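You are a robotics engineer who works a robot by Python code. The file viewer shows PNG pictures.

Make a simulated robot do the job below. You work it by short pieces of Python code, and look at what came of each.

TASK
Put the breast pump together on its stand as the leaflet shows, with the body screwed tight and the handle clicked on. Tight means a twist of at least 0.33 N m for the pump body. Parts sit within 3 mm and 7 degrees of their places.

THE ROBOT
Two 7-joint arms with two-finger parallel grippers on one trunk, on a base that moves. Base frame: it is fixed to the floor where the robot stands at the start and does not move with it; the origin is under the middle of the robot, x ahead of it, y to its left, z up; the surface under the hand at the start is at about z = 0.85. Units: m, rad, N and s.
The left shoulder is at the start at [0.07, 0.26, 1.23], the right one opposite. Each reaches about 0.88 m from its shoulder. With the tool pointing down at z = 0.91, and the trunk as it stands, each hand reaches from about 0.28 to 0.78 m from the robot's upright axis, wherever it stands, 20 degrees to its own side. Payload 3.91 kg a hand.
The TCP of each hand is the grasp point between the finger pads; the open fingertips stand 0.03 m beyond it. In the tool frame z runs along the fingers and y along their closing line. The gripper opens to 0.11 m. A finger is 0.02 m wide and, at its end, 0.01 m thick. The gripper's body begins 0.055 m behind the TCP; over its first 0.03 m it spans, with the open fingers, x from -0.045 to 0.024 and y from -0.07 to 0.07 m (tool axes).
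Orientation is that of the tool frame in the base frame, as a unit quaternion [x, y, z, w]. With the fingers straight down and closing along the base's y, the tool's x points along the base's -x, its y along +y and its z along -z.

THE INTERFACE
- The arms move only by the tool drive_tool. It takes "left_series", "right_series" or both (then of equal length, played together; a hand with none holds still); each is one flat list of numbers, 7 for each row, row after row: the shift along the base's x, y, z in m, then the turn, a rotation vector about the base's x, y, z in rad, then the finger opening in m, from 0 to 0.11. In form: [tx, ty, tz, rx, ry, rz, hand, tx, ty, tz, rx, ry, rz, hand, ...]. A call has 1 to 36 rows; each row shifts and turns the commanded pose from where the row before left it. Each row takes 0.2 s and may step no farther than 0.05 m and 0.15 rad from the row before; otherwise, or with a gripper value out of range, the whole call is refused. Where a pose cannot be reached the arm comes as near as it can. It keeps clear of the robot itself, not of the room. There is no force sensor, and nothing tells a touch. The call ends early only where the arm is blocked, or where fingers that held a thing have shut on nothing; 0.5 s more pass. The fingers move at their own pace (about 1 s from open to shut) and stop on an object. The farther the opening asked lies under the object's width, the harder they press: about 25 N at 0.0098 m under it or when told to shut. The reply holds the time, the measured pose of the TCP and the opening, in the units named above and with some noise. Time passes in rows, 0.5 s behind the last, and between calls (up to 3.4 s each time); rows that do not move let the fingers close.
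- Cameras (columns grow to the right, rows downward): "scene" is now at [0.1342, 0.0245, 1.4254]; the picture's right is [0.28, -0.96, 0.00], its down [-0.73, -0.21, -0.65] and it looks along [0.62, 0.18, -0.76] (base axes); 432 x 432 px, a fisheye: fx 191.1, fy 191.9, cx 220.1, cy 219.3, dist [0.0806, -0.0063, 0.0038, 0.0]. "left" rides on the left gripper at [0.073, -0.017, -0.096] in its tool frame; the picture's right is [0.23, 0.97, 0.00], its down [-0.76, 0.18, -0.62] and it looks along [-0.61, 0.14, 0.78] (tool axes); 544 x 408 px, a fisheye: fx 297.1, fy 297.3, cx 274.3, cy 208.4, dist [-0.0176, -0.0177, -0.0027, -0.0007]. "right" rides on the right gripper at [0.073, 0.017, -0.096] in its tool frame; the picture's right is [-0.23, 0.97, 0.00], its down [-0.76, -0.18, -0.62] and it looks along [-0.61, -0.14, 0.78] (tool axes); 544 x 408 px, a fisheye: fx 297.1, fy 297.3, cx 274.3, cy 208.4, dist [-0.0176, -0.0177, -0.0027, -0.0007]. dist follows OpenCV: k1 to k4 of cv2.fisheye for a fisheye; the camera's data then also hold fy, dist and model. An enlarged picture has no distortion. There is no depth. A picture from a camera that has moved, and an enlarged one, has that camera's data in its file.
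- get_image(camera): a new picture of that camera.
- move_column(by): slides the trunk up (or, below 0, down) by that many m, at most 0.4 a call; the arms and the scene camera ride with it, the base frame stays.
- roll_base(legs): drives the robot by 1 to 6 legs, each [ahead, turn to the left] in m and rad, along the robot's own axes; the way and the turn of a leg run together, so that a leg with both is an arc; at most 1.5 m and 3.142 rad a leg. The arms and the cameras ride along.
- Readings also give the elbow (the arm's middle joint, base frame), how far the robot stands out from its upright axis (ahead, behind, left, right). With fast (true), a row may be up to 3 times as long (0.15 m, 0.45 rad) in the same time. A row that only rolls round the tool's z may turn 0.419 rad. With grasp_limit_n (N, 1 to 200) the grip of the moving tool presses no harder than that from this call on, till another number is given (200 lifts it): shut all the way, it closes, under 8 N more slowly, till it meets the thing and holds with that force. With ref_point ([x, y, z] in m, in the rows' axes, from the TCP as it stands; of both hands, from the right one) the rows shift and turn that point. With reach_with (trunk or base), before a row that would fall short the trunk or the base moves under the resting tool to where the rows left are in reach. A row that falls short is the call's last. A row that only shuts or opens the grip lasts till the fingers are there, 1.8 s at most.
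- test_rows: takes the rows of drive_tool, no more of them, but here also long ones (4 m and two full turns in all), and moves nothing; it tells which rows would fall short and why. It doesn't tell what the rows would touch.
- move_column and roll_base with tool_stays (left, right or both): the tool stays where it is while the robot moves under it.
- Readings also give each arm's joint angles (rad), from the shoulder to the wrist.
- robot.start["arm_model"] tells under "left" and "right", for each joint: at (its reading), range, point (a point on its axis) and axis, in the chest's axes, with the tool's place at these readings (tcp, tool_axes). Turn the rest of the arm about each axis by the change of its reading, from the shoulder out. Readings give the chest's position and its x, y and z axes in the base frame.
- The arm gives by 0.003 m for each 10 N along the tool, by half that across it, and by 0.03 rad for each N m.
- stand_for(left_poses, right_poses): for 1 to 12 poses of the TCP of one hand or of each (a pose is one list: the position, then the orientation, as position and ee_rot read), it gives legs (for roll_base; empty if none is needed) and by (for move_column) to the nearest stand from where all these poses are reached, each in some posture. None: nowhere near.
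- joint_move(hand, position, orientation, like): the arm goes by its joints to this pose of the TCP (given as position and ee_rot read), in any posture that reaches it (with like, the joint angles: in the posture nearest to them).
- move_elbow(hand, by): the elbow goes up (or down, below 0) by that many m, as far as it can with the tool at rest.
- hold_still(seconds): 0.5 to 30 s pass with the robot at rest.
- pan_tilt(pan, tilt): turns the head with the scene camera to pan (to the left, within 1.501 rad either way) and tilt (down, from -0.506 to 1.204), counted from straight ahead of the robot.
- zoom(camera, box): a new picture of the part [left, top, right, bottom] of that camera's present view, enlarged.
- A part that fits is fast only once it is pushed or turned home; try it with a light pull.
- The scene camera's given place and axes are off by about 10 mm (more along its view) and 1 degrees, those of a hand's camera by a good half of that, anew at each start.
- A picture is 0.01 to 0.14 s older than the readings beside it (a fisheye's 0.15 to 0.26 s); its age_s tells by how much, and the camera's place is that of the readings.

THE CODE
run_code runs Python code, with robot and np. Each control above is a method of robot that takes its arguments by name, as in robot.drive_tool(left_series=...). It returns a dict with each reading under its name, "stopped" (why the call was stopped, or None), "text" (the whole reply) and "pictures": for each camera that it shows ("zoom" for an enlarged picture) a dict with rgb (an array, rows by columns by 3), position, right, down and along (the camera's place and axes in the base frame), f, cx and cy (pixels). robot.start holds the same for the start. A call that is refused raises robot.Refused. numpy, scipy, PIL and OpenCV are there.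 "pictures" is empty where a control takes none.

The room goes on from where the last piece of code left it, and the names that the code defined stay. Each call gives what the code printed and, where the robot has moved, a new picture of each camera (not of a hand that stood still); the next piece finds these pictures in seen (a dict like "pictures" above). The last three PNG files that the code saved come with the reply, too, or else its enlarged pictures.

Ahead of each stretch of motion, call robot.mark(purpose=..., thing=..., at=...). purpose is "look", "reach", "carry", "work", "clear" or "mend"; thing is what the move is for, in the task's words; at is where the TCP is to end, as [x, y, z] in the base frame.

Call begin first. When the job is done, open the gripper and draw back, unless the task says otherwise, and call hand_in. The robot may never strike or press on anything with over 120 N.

Request:
begin()

```text
The code runs in /workdir/runs/start0.
time_s: 0.0
left_position: [0.5228, 0.3433, 1.1098]
left_ee_rot: [0.0, 1.0, 0.0, 0.0]
left_opening: 0.1096
left_joint angles: [2.145, 0.726, -2.012, 1.744, -1.459, 0.407, 2.517]
left_elbow: [0.3286, 0.4918, 1.3824]
right_position: [0.6174, -0.1388, 1.1335]
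right_ee_rot: [0.0, 1.0, 0.0, 0.0]
right_opening: 0.1099
right_joint angles: [2.047, 0.112, -2.005, 1.114, -1.459, 0.586, 2.499]
right_elbow: [0.4146, -0.2742, 1.3951]
trunk travel left (down, up): [-0.74, 0.2]
robot x, y, heading: [0.0021, -0.0018, -0.004]
stands out: [0.671, 0.284, 0.571, 0.356]
chest position: [-0.0, 0.0004, 1.2287]
chest axes: [[1.0, 0.0, -0.0002], [0.0, 1.0, -0.0001], [0.0002, 0.0001, 1.0]]
head pan, tilt: [0.281, 0.862]
at 0 s; pictures: scene, right, left
```

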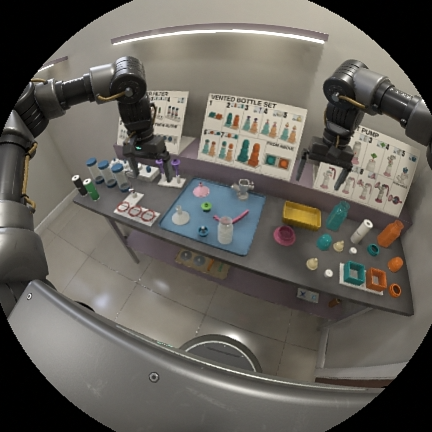

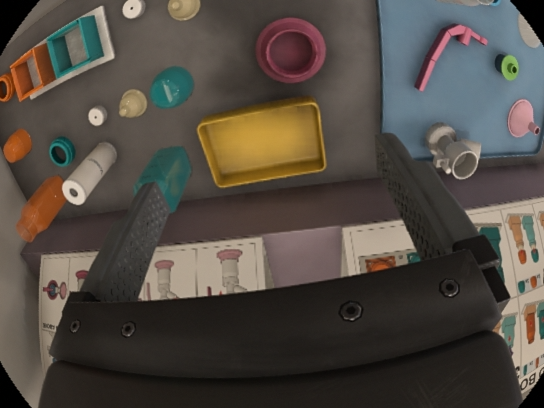

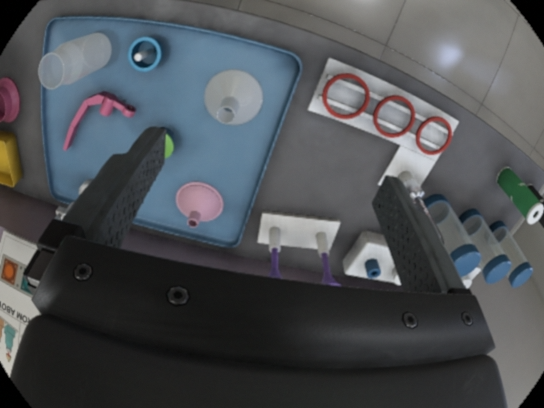

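```python
from PIL import Image
import cv2
def save(p,name,scale=1):
    im=Image.fromarray(p['rgb'])
    if scale!=1: im=im.resize((int(im.width*scale),int(im.height*scale)),Image.LANCZOS)
    im.save(name)
print(robot.start.keys())
print({k:v for k,v in robot.start['pictures']['scene'].items() if k!='rgb'})
z1=robot.zoom(camera='scene',box=[305,110,425,230]); print(z1['text']); save(z1['pictures']['zoom'],'a.png')
z2=robot.zoom(camera='scene',box=[160,160,270,270]); save(z2['pictures']['zoom'],'b.png')
print({k:v for k,v in z2['pictures']['zoom'].items() if k!='rgb'}, z2['pictures']['zoom']['rgb'].shape)
print(robot.start['arm_model'])
```

```text
dict_keys(['stopped', 'text', 'time_s', 'left_position', 'left_ee_rot', 'left_opening', 'left_joint angles', 'left_elbow', 'right_position', 'right_ee_rot', 'right_opening', 'right_joint angles', 'right_elbow', 'trunk travel left (down, up)', 'robot x, y, heading', 'stands out', 'chest position', 'chest axes', 'head pan, tilt', 'pictures', 'arm_model'])
{'position': array([0.1342, 0.0245, 1.4254]), 'right': array([ 2.781e-01, -9.606e-01,  1.000e-04]), 'down': array([-0.7298, -0.2113, -0.6502]), 'along': array([ 0.6246,  0.1808, -0.7598]), 'f': 191.1, 'cx': 220.1, 'cy': 219.3, 'fy': 191.9, 'dist': array([ 0.0806, -0.0063,  0.0038,  0.    ]), 'model': 'fisheye', 'age_s': 0.233}
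1.74 times; it has an f, cx and cy of its own
{'position': array([0.1342, 0.0245, 1.4254]), 'right': array([ 2.781e-01, -9.606e-01,  1.000e-04]), 'down': array([-0.7298, -0.2113, -0.6502]), 'along': array([ 0.6246,  0.1808, -0.7598]), 'f': 715.9, 'cx': 236.8, 'cy': 233.5, 'age_s': 0.233} (432, 432, 3)
{'left': {'at': [2.14518, 0.72553, -2.01184, 1.74289, -1.45997, 0.40596, 2.51607], 'range': [[-1.15192, 2.96706], [-0.40143, 2.56563], [-2.56563, 2.56563], [0.03491, 2.51327], [-1.46608, 1.46608], [-2.00713, 2.00713], [-3.00197, 3.00197]], 'point': [[0.0697, 0.1876, 0.0001], [0.0697, 0.26, 0.0001], [0.141, 0.3353, 0.0463], [0.3302, 0.4901, 0.153], [0.4966, 0.3257, 0.1417], [0.5214, 0.3436, 0.0705], [0.5214, 0.3437, 0.0155]], 'axis': [[0.0, -1.0, -0.0001], [-0.5435, -0.0001, 0.8394], [-0.628, -0.6635, -0.4067], [0.2537, 0.3195, -0.913], [-0.7447, -0.5379, -0.3951], [-0.5855, 0.8107, -0.0002], [-0.0003, 0.0, 1.0]], 'slides': [False, False, False, False, False, False, False], 'tcp': [0.5215, 0.3437, -0.1195], 'tool_axes': [[-1.0, 0.0, -0.0003], [0.0, 1.0, 0.0], [0.0003, 0.0, -1.0]]}, 'right': {'at': [2.04762, 0.1124, -2.00538, 1.11404, -1.45997, 0.5873, 2.49984], 'range': [[-1.15192, 2.96706], [-0.40143, 2.56563], [-2.56563, 2.56563], [0.03491, 2.51327], [-1.46608, 1.46608], [-2.00713, 2.00713], [-3.00197, 3.00197]], 'point': [[0.0697, -0.1879, 0.0001], [0.0697, -0.2603, 0.0001], [0.17, -0.273, 0.0519], [0.4126, -0.2748, 0.1626], [0.5827, -0.114, 0.1583], [0.6171, -0.1397, 0.0937], [0.6171, -0.1397, 0.0387]], 'axis': [[0.0, -1.0, -0.0001], [0.4592, 0.0001, -0.8883], [0.8827, -0.1122, 0.4563], [-0.3746, 0.4183, 0.8275], [0.6671, -0.4983, 0.5538], [0.5986, 0.8011, -0.0003], [-0.0004, -0.0001, -1.0]], 'slides': [False, False, False, False, False, False, False], 'tcp': [0.617, -0.1397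, -0.0963], 'tool_axes': [[-1.0, 0.0, 0.0004], [0.0, 1.0, -0.0001], [-0.0004, -0.0001, -1.0]]}}
at 0 s; pictures: a.png, b.png
```

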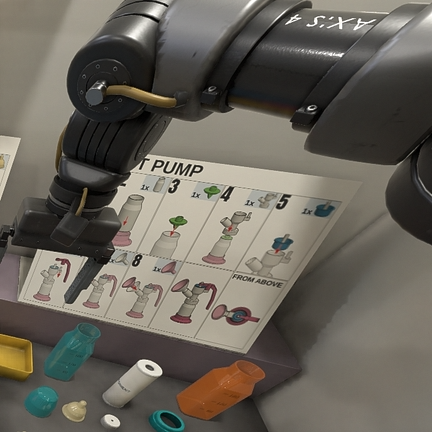

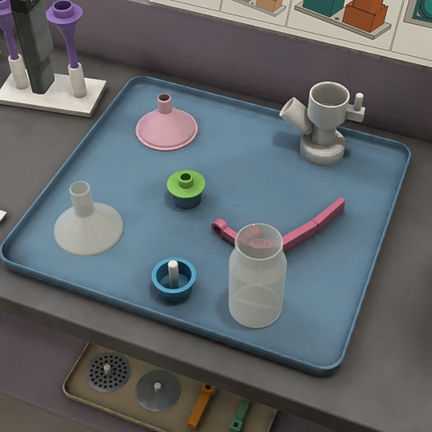

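```python
def Z(cam,box,name=None,scale=2):
    z=robot.zoom(camera=cam,box=box); p=z['pictures']['zoom']
    if name: save(p,name,scale)
    return p
Z('scene',[345,125,420,200],'a.png')
Z('scene',[308,155,368,215],'b.png')
Z('scene',[355,170,410,225],'c.png')
```

```text
at 0 s; pictures: a.png, b.png, c.png
```

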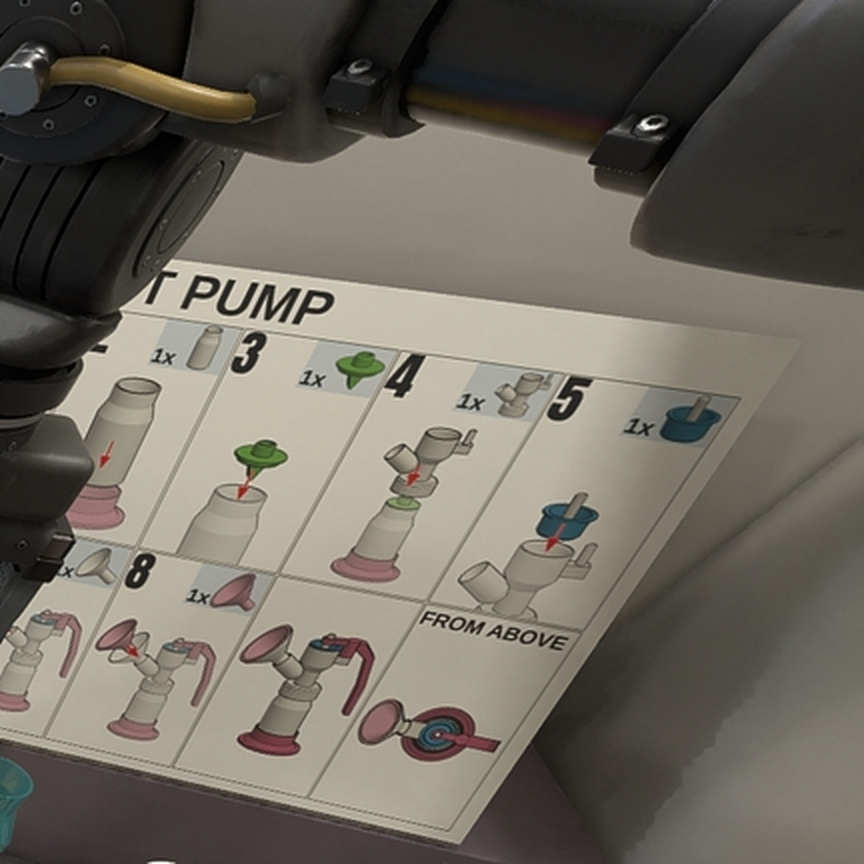

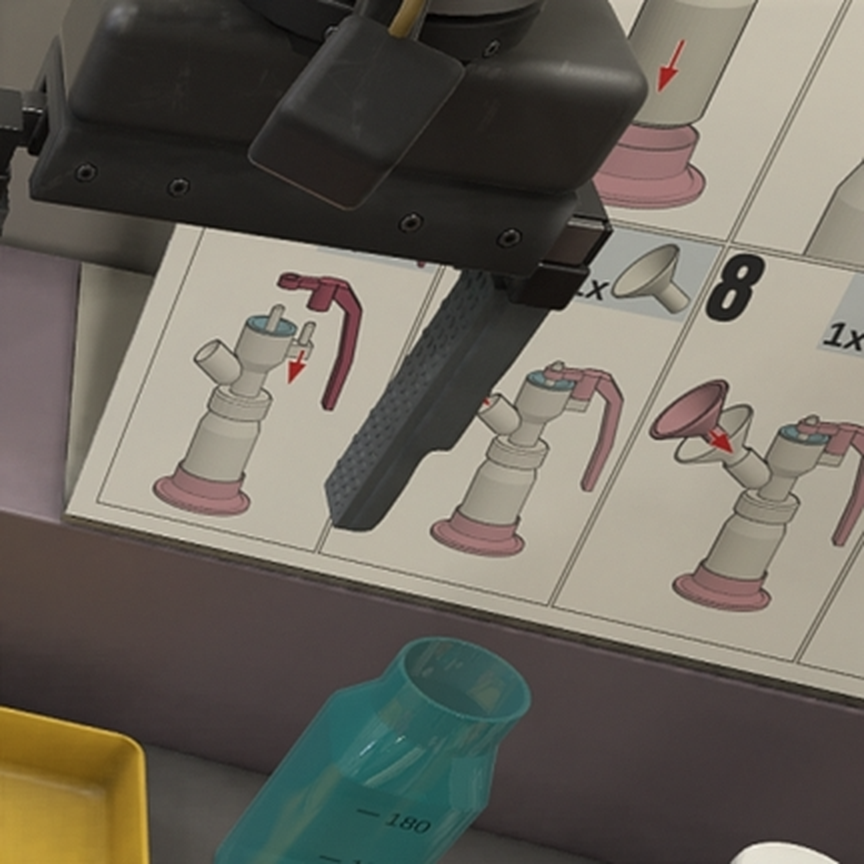

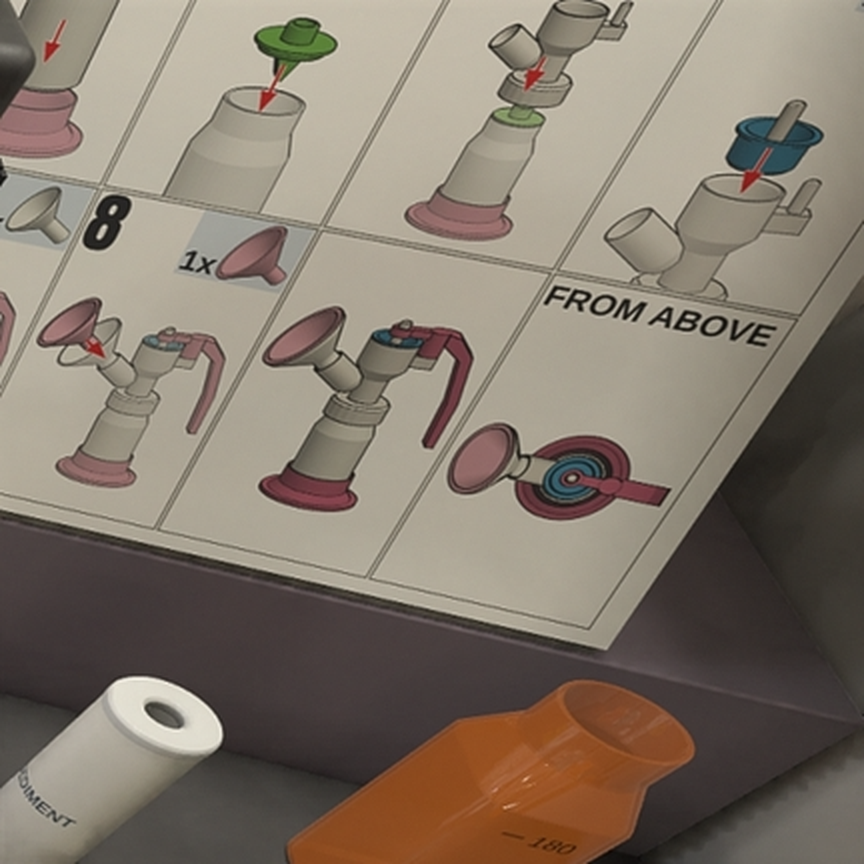

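```python
P={}
P['s_body']=Z('scene',[225,170,261,206],'a.png')
P['s_handle']=Z('scene',[207,200,255,248],'b.png')
P['s_stand']=Z('scene',[266,218,302,254],'c.png')
print({k:v for k,v in P['s_body'].items() if k!='rgb'})
```

```text
{'position': array([0.1342, 0.0245, 1.4254]), 'right': array([ 2.781e-01, -9.606e-01,  1.000e-04]), 'down': array([-0.7298, -0.2113, -0.6502]), 'along': array([ 0.6246,  0.1808, -0.7598]), 'f': 1611.6, 'cx': 17.9, 'cy': 484.6, 'age_s': 0.233}
at 0 s; pictures: a.png, b.png, c.png
```

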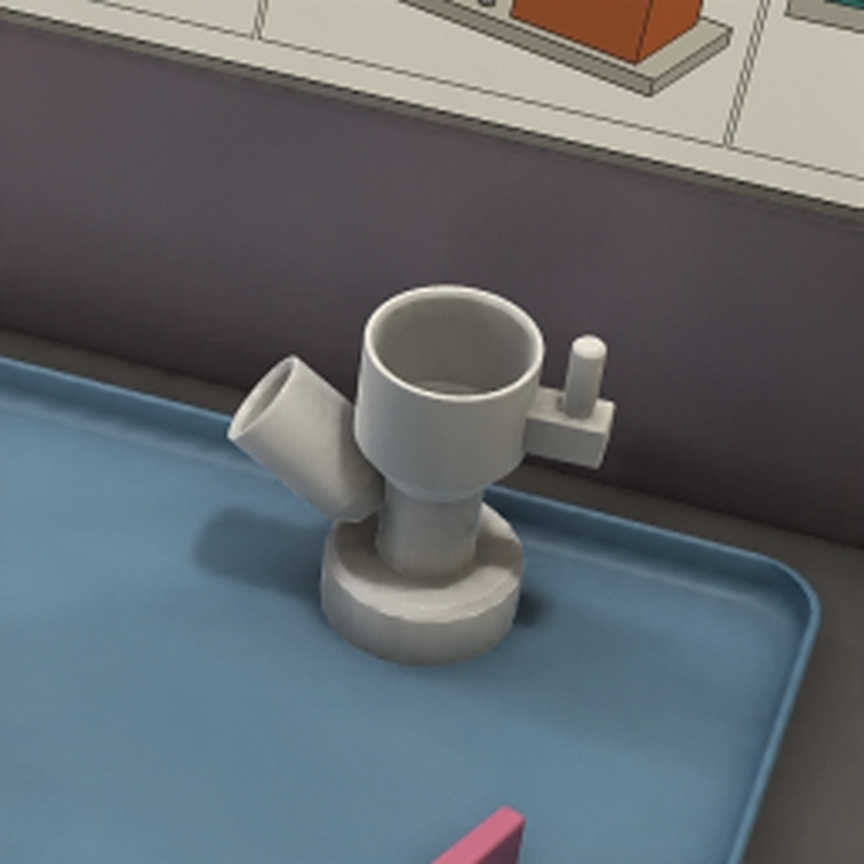

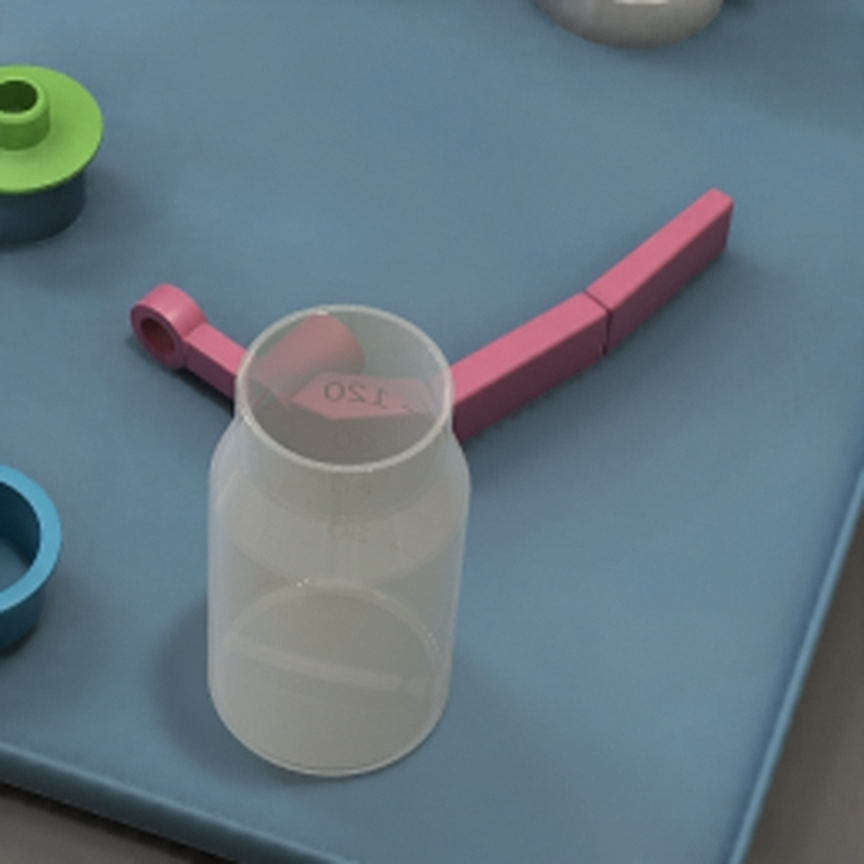

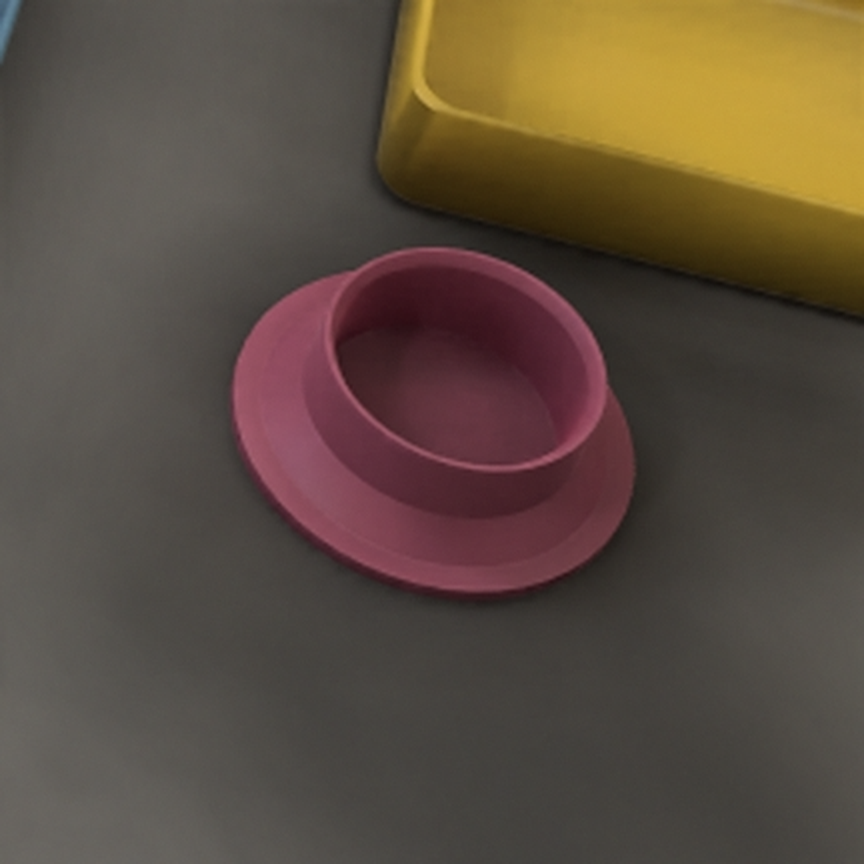

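```python
P['s_cush']=Z('scene',[184,178,220,214],'a.png')
P['s_shield']=Z('scene',[164,198,200,234],'b.png')
P['s_dia']=Z('scene',[186,202,222,238],'c.png')
```

```text
at 0 s; pictures: a.png, b.png, c.png
```

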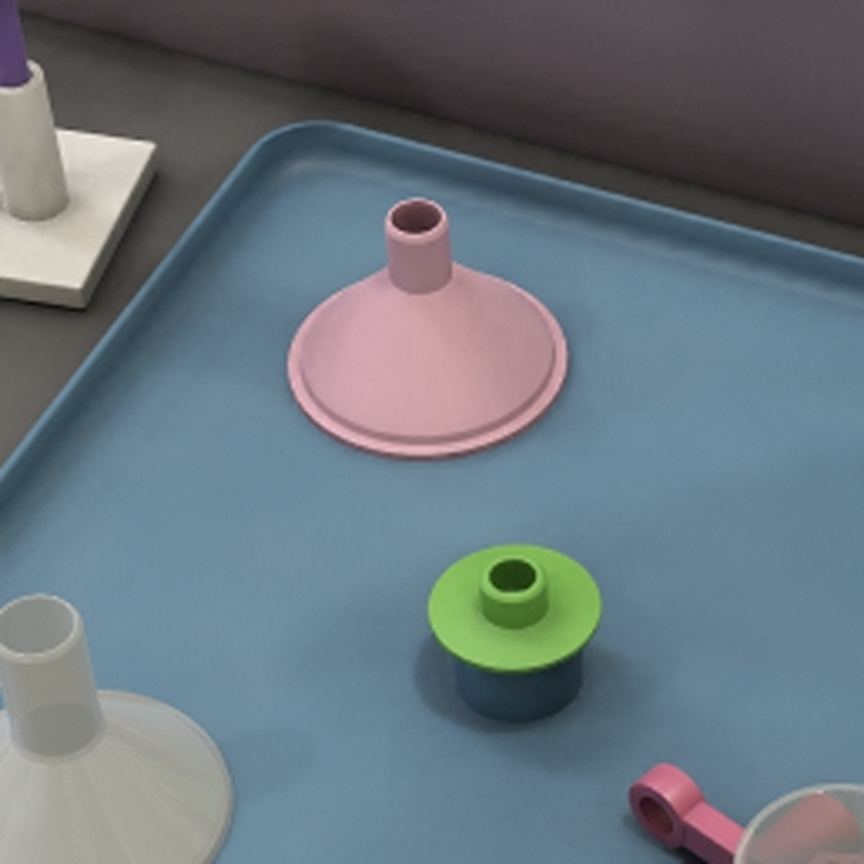

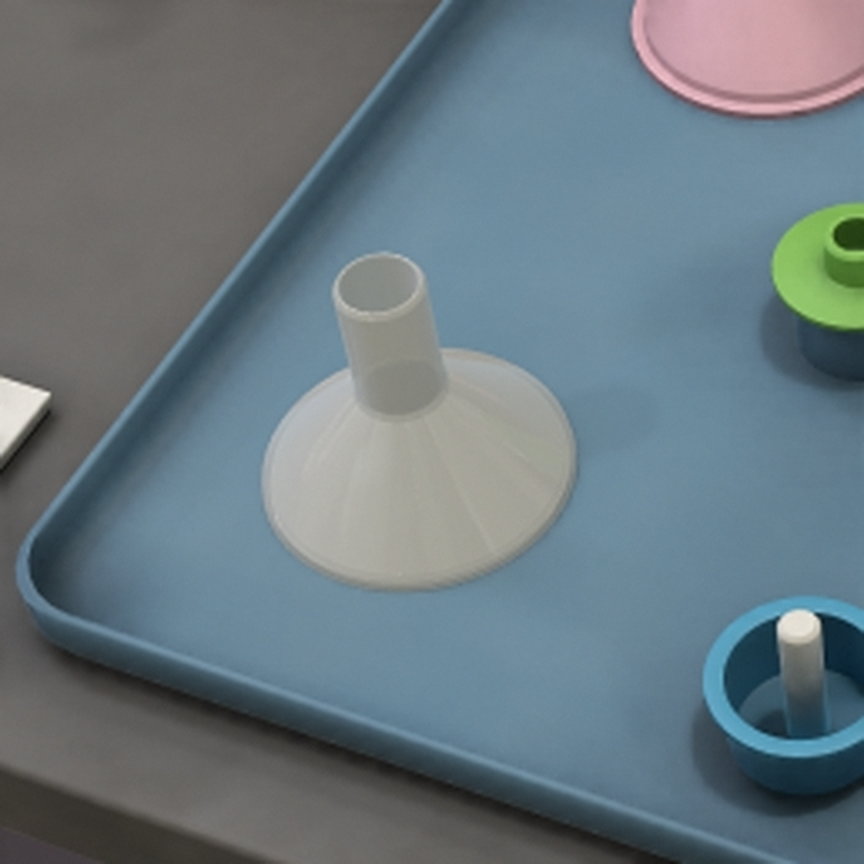

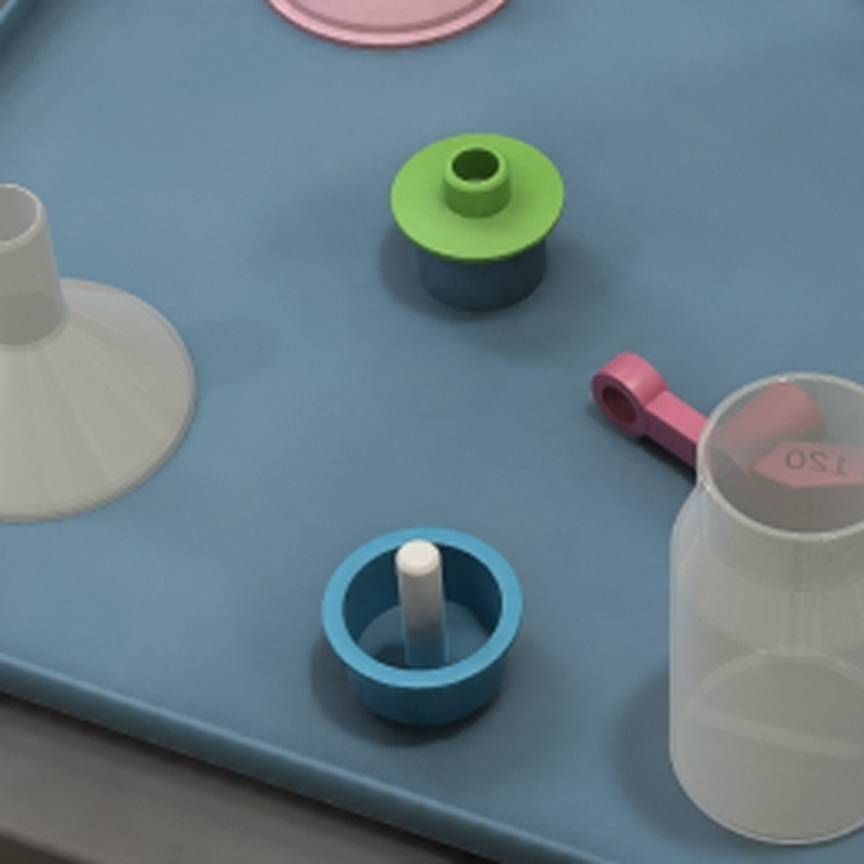

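```python
P['r_stand']=Z('right',[240,10,340,90],'a.png')
P['r_handle']=Z('right',[400,10,510,100],'b.png')
P['r_body']=Z('right',[405,110,505,190],'c.png')
print({k:v for k,v in P['r_body'].items() if k!='rgb'},P['r_body']['rgb'].shape)
```

```text
{'position': array([ 0.5439, -0.1219,  1.2283]), 'right': array([ 0.2276,  0.9738, -0.0016]), 'down': array([ 0.7617, -0.1771,  0.6232]), 'along': array([ 0.6066, -0.143 , -0.782 ]), 'f': 896.4, 'cx': -424.7, 'cy': 508.1, 'age_s': 0.23} (544, 544, 3)
at 0 s; pictures: a.png, b.png, c.png
```

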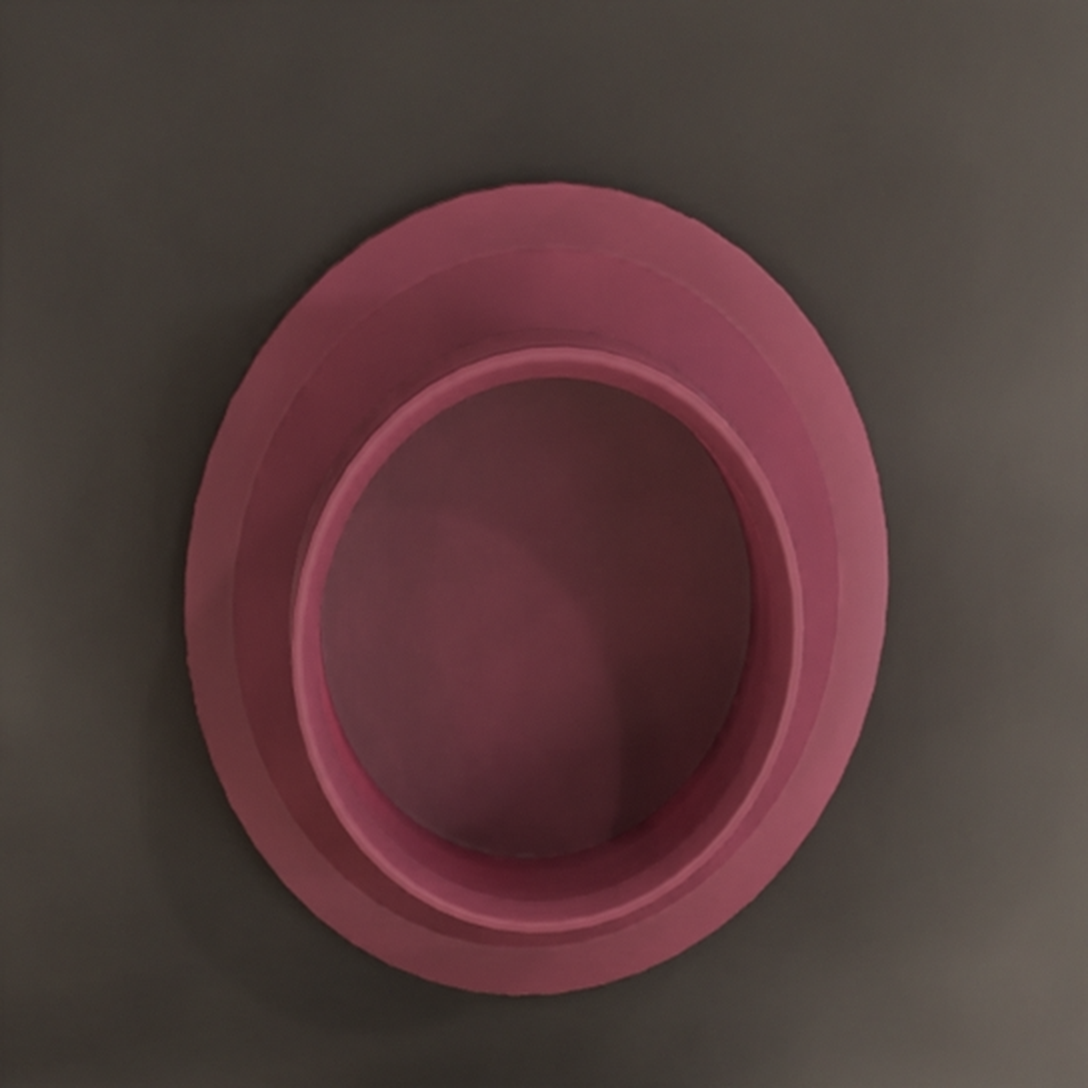

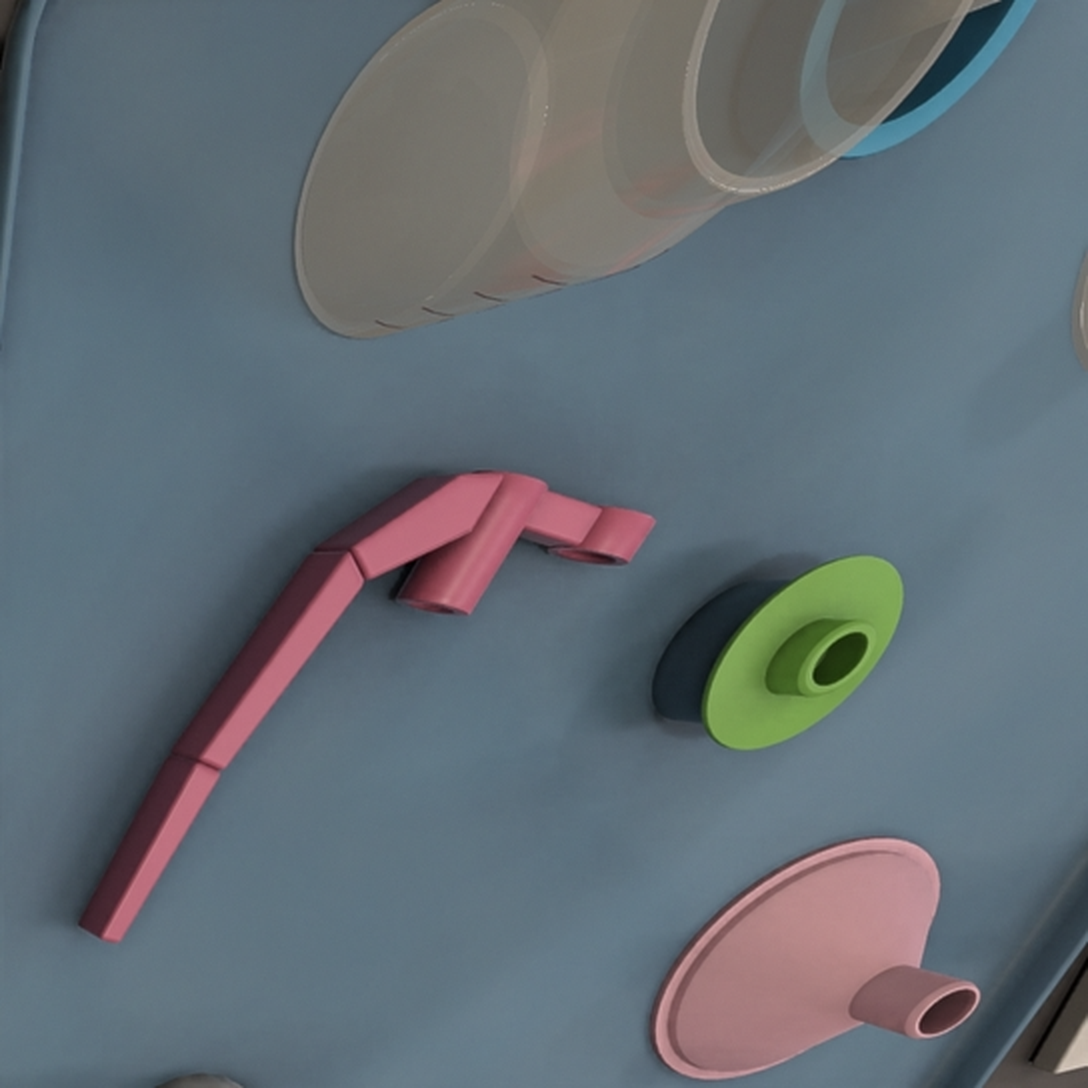

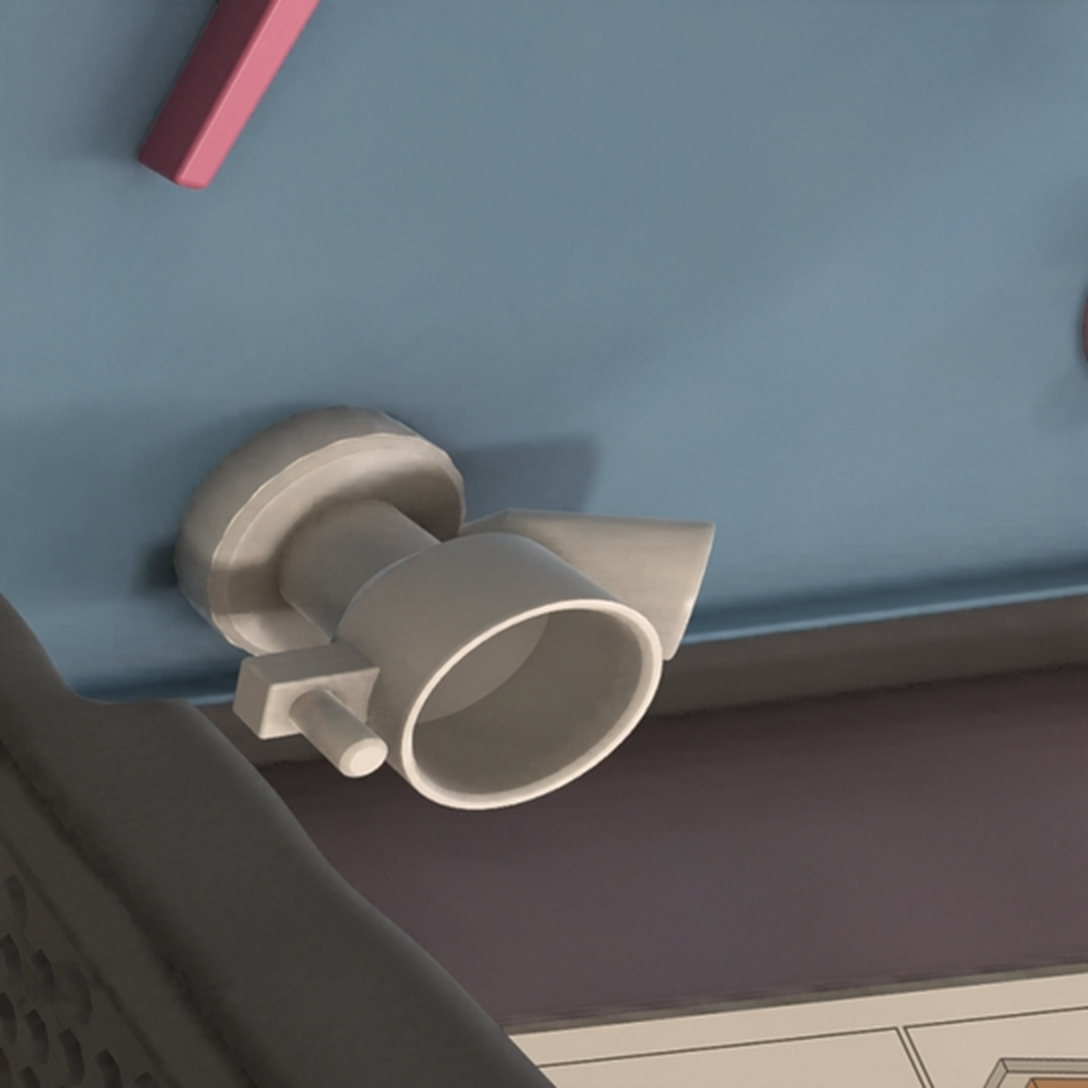

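```python
P['l_bottle']=Z('left',[25,15,175,127],'a.png')
P['l_shield']=Z('left',[185,60,285,135],'b.png')
P['l_cush']=Z('left',[150,165,250,240],'c.png')
P['l_handle']=Z('left',[45,75,155,158])
P['l_dia']=Z('left',[100,20,190,88])
```

```text
at 0 s; pictures: a.png, b.png, c.png
```

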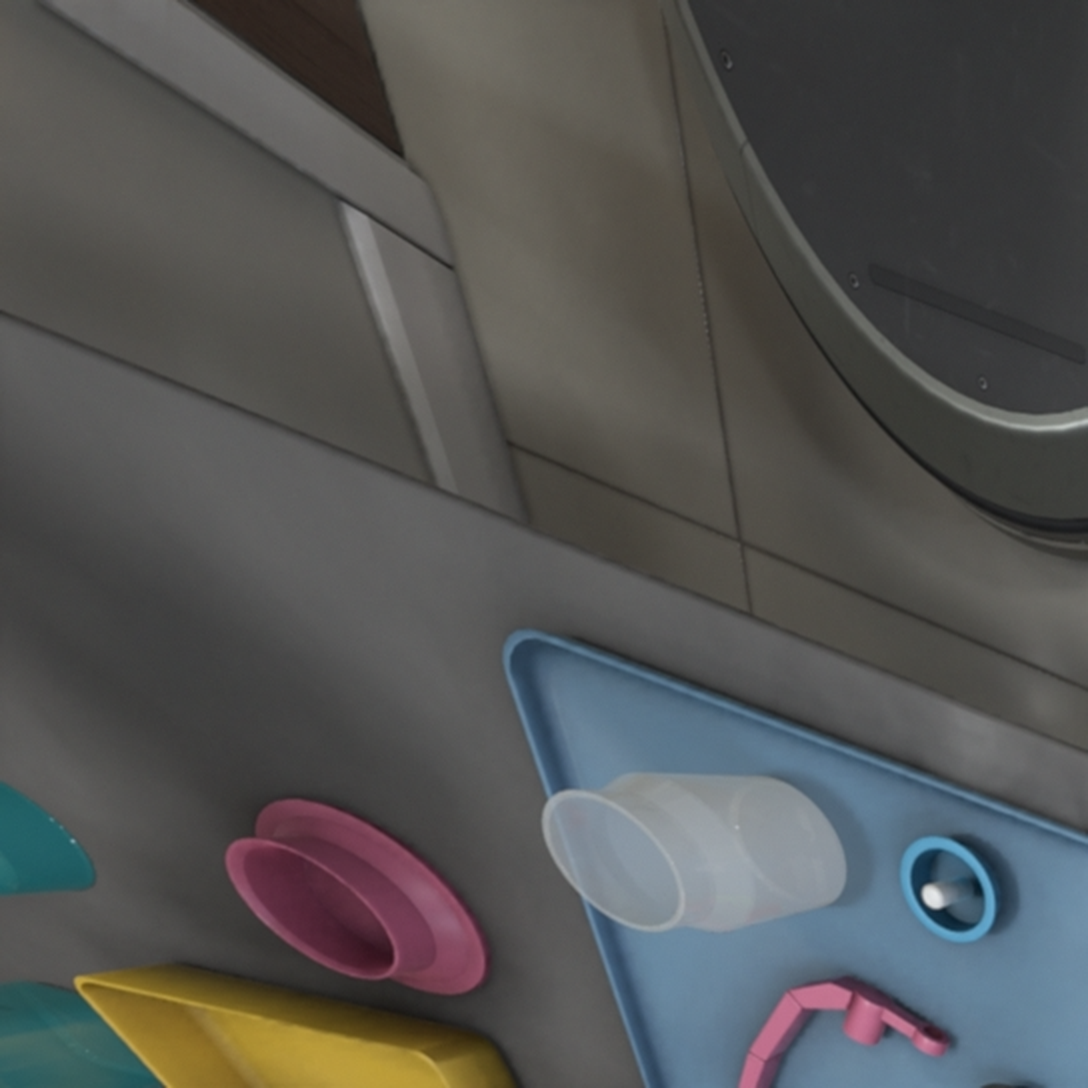

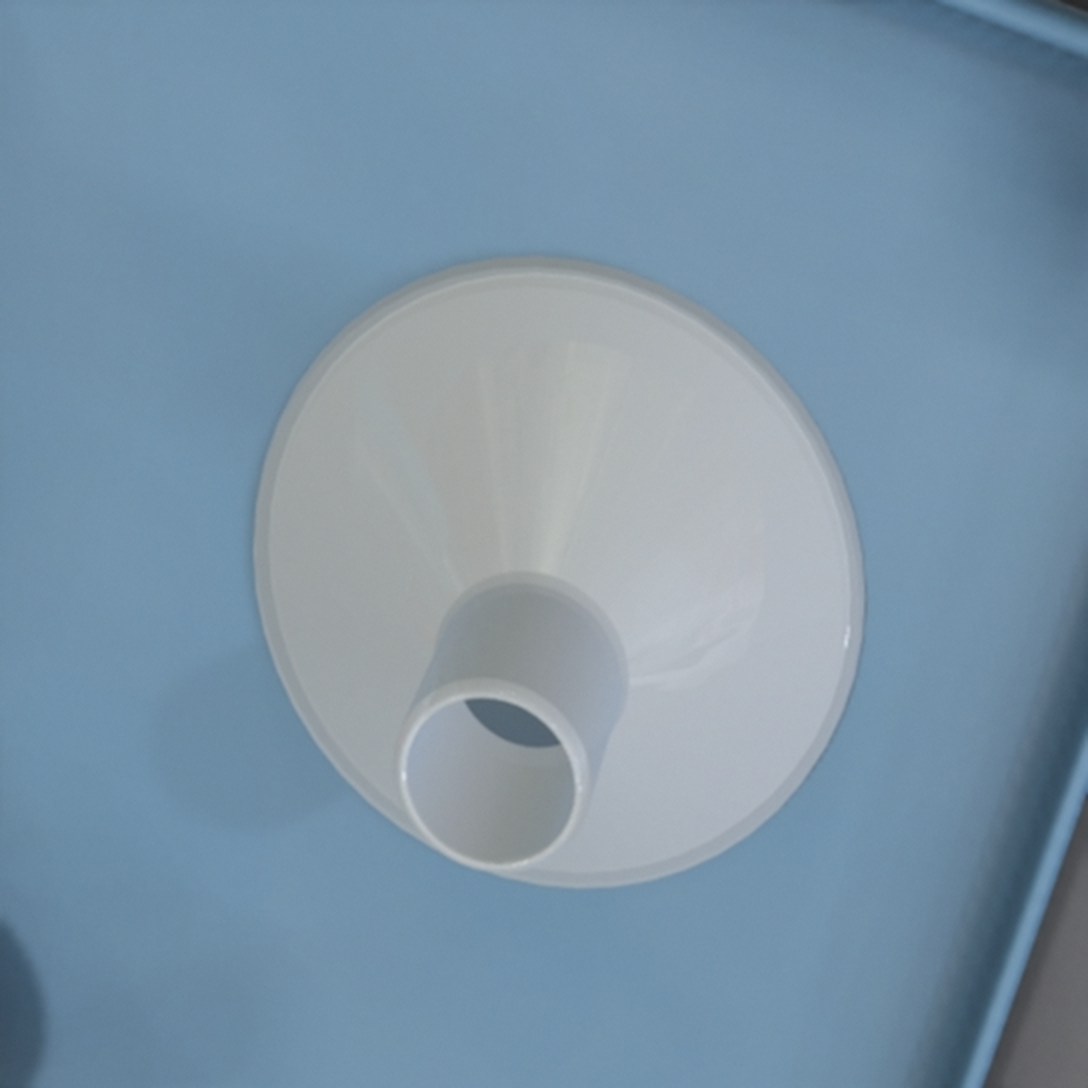

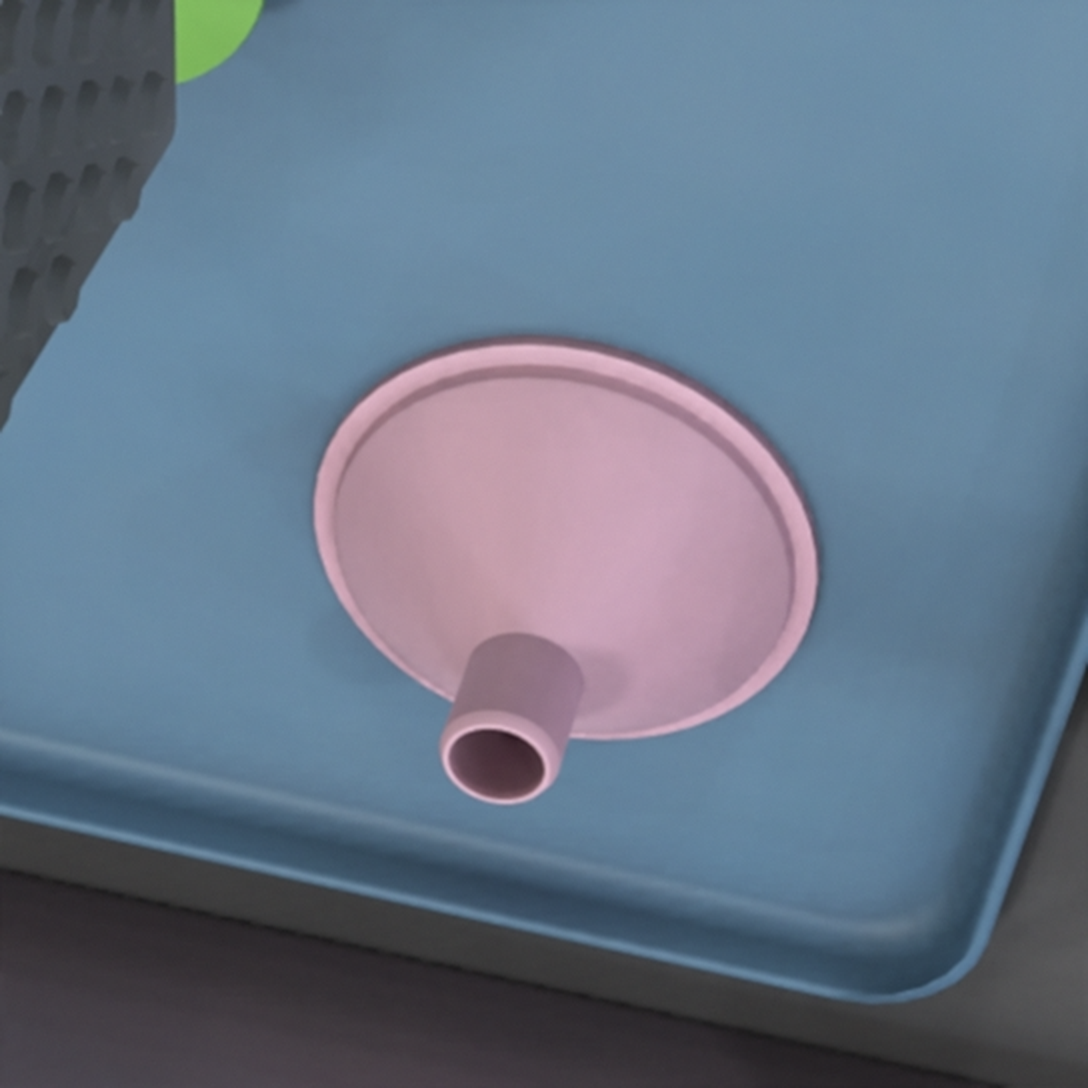

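```python
from scipy.spatial.transform import Rotation as Rot
from scipy.optimize import least_squares
np.set_printoptions(precision=4,suppress=True,linewidth=150)
def camR(p):
    M=np.array([p['right'],p['down'],p['along']]).T
    u,s,vt=np.linalg.svd(M); return u@vt
def ray0(p,u,v,s=2):
    u=(u+0.5)/s-0.5; v=(v+0.5)/s-0.5
    d=camR(p)@np.array([(u-p['cx'])/p['f'],(v-p['cy'])/p['f'],1]); return np.array(p['position']),d/np.linalg.norm(d)
def tri(rays):
    A=np.zeros((3,3));b=np.zeros(3)
    for o,d in rays:
        M=np.eye(3)-np.outer(d,d);A+=M;b+=M@o
    x=np.linalg.solve(A,b)
    return x,[round(float(np.linalg.norm(np.cross(x-o,d))),4) for o,d in rays]
obs={'cup':[('s_body',454,342),('r_body',532,704)],'pin':[('s_body',589,347),('r_body',365,757)],
'bottle':[('s_handle',345,388),('l_bottle',614,860)],'stand':[('s_stand',466,358),('r_stand',548,640),('l_bottle',312,908)],
'diapin':[('s_dia',419,555),('l_bottle',932,896)],'cush':[('s_cush',416,216),('l_cush',497,762),('r_handle',947,1010)],
'valve':[('s_cush',513,575),('r_handle',840,659)],'shield':[('s_shield',378,286),('l_shield',491,780)],
'htip':[('s_handle',724,194),('r_handle',112,939),('r_body',195,185)]}
for k,o in obs.items(): print(k,*tri([ray0(P[n],u,v) for n,u,v in o]))
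P['l_handle']=Z('left',[60,85,140,155],'a.png')
P['l_dia']=Z('left',[120,30,170,80],'b.png')
P['l_bot2']=Z('left',[40,45,112,88],'c.png')
for k,p in P.items(): print(k,p['position'],p['f'],p['cx'],p['cy'])
print(robot.get_image(camera='left').keys())
```

```text
cup [0.7703 0.1006 0.9208] [0.0026, 0.0026]
pin [0.7715 0.068  0.9259] [0.0023, 0.0023]
bottle [0.5172 0.1143 0.9588] [0.0024, 0.0024]
stand [ 0.5974 -0.107   0.8752] [0.0089, 0.0068, 0.0031]
diapin [0.5161 0.1952 0.901 ] [0.0025, 0.0025]
cush [0.7395 0.2804 0.8999] [0.0067, 0.0034, 0.0043]
valve [0.6443 0.228  0.8752] [0.0042, 0.0042]
shield [0.5597 0.3051 0.9265] [0.0023, 0.0023]
htip [0.681  0.0583 0.8522] [0.0058, 0.0031, 0.0027]
s_body [0.1342 0.0245 1.4254] 1611.6 17.9 484.6
s_handle [0.1342 0.0245 1.4254] 1611.6 122.4 175.6
s_stand [0.1342 0.0245 1.4254] 1611.6 -346.3 67.1
s_cush [0.1342 0.0245 1.4254] 1611.6 371.5 415.2
s_shield [0.1342 0.0245 1.4254] 1611.6 543.3 244.4
s_dia [0.1342 0.0245 1.4254] 1611.6 352.9 209.8
r_stand [ 0.5439 -0.1219  1.2283] 1321.1 184.3 1093.2
r_handle [ 0.5439 -0.1219  1.2283] 541.7 -259.2 721.1
r_body [ 0.5439 -0.1219  1.2283] 896.4 -424.7 508.1
l_bottle [0.4496 0.3272 1.2055] 293.9 630.1 630.1
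l_shield [0.4496 0.3272 1.2055] 1418.9 487.6 855.7
l_cush [0.4496 0.3272 1.2055] 1476.1 664.8 303.7
l_handle [0.4496 0.3272 1.2055] 1095.7 1085.8 691.9
l_dia [0.4496 0.3272 1.2055] 1773.1 1232.4 1408.1
l_bot2 [0.4496 0.3272 1.2055] 882.7 1127.6 881.2
dict_keys(['stopped', 'text', 'taken', 'pictures'])
at 0 s; pictures: a.png, b.png, c.png
```

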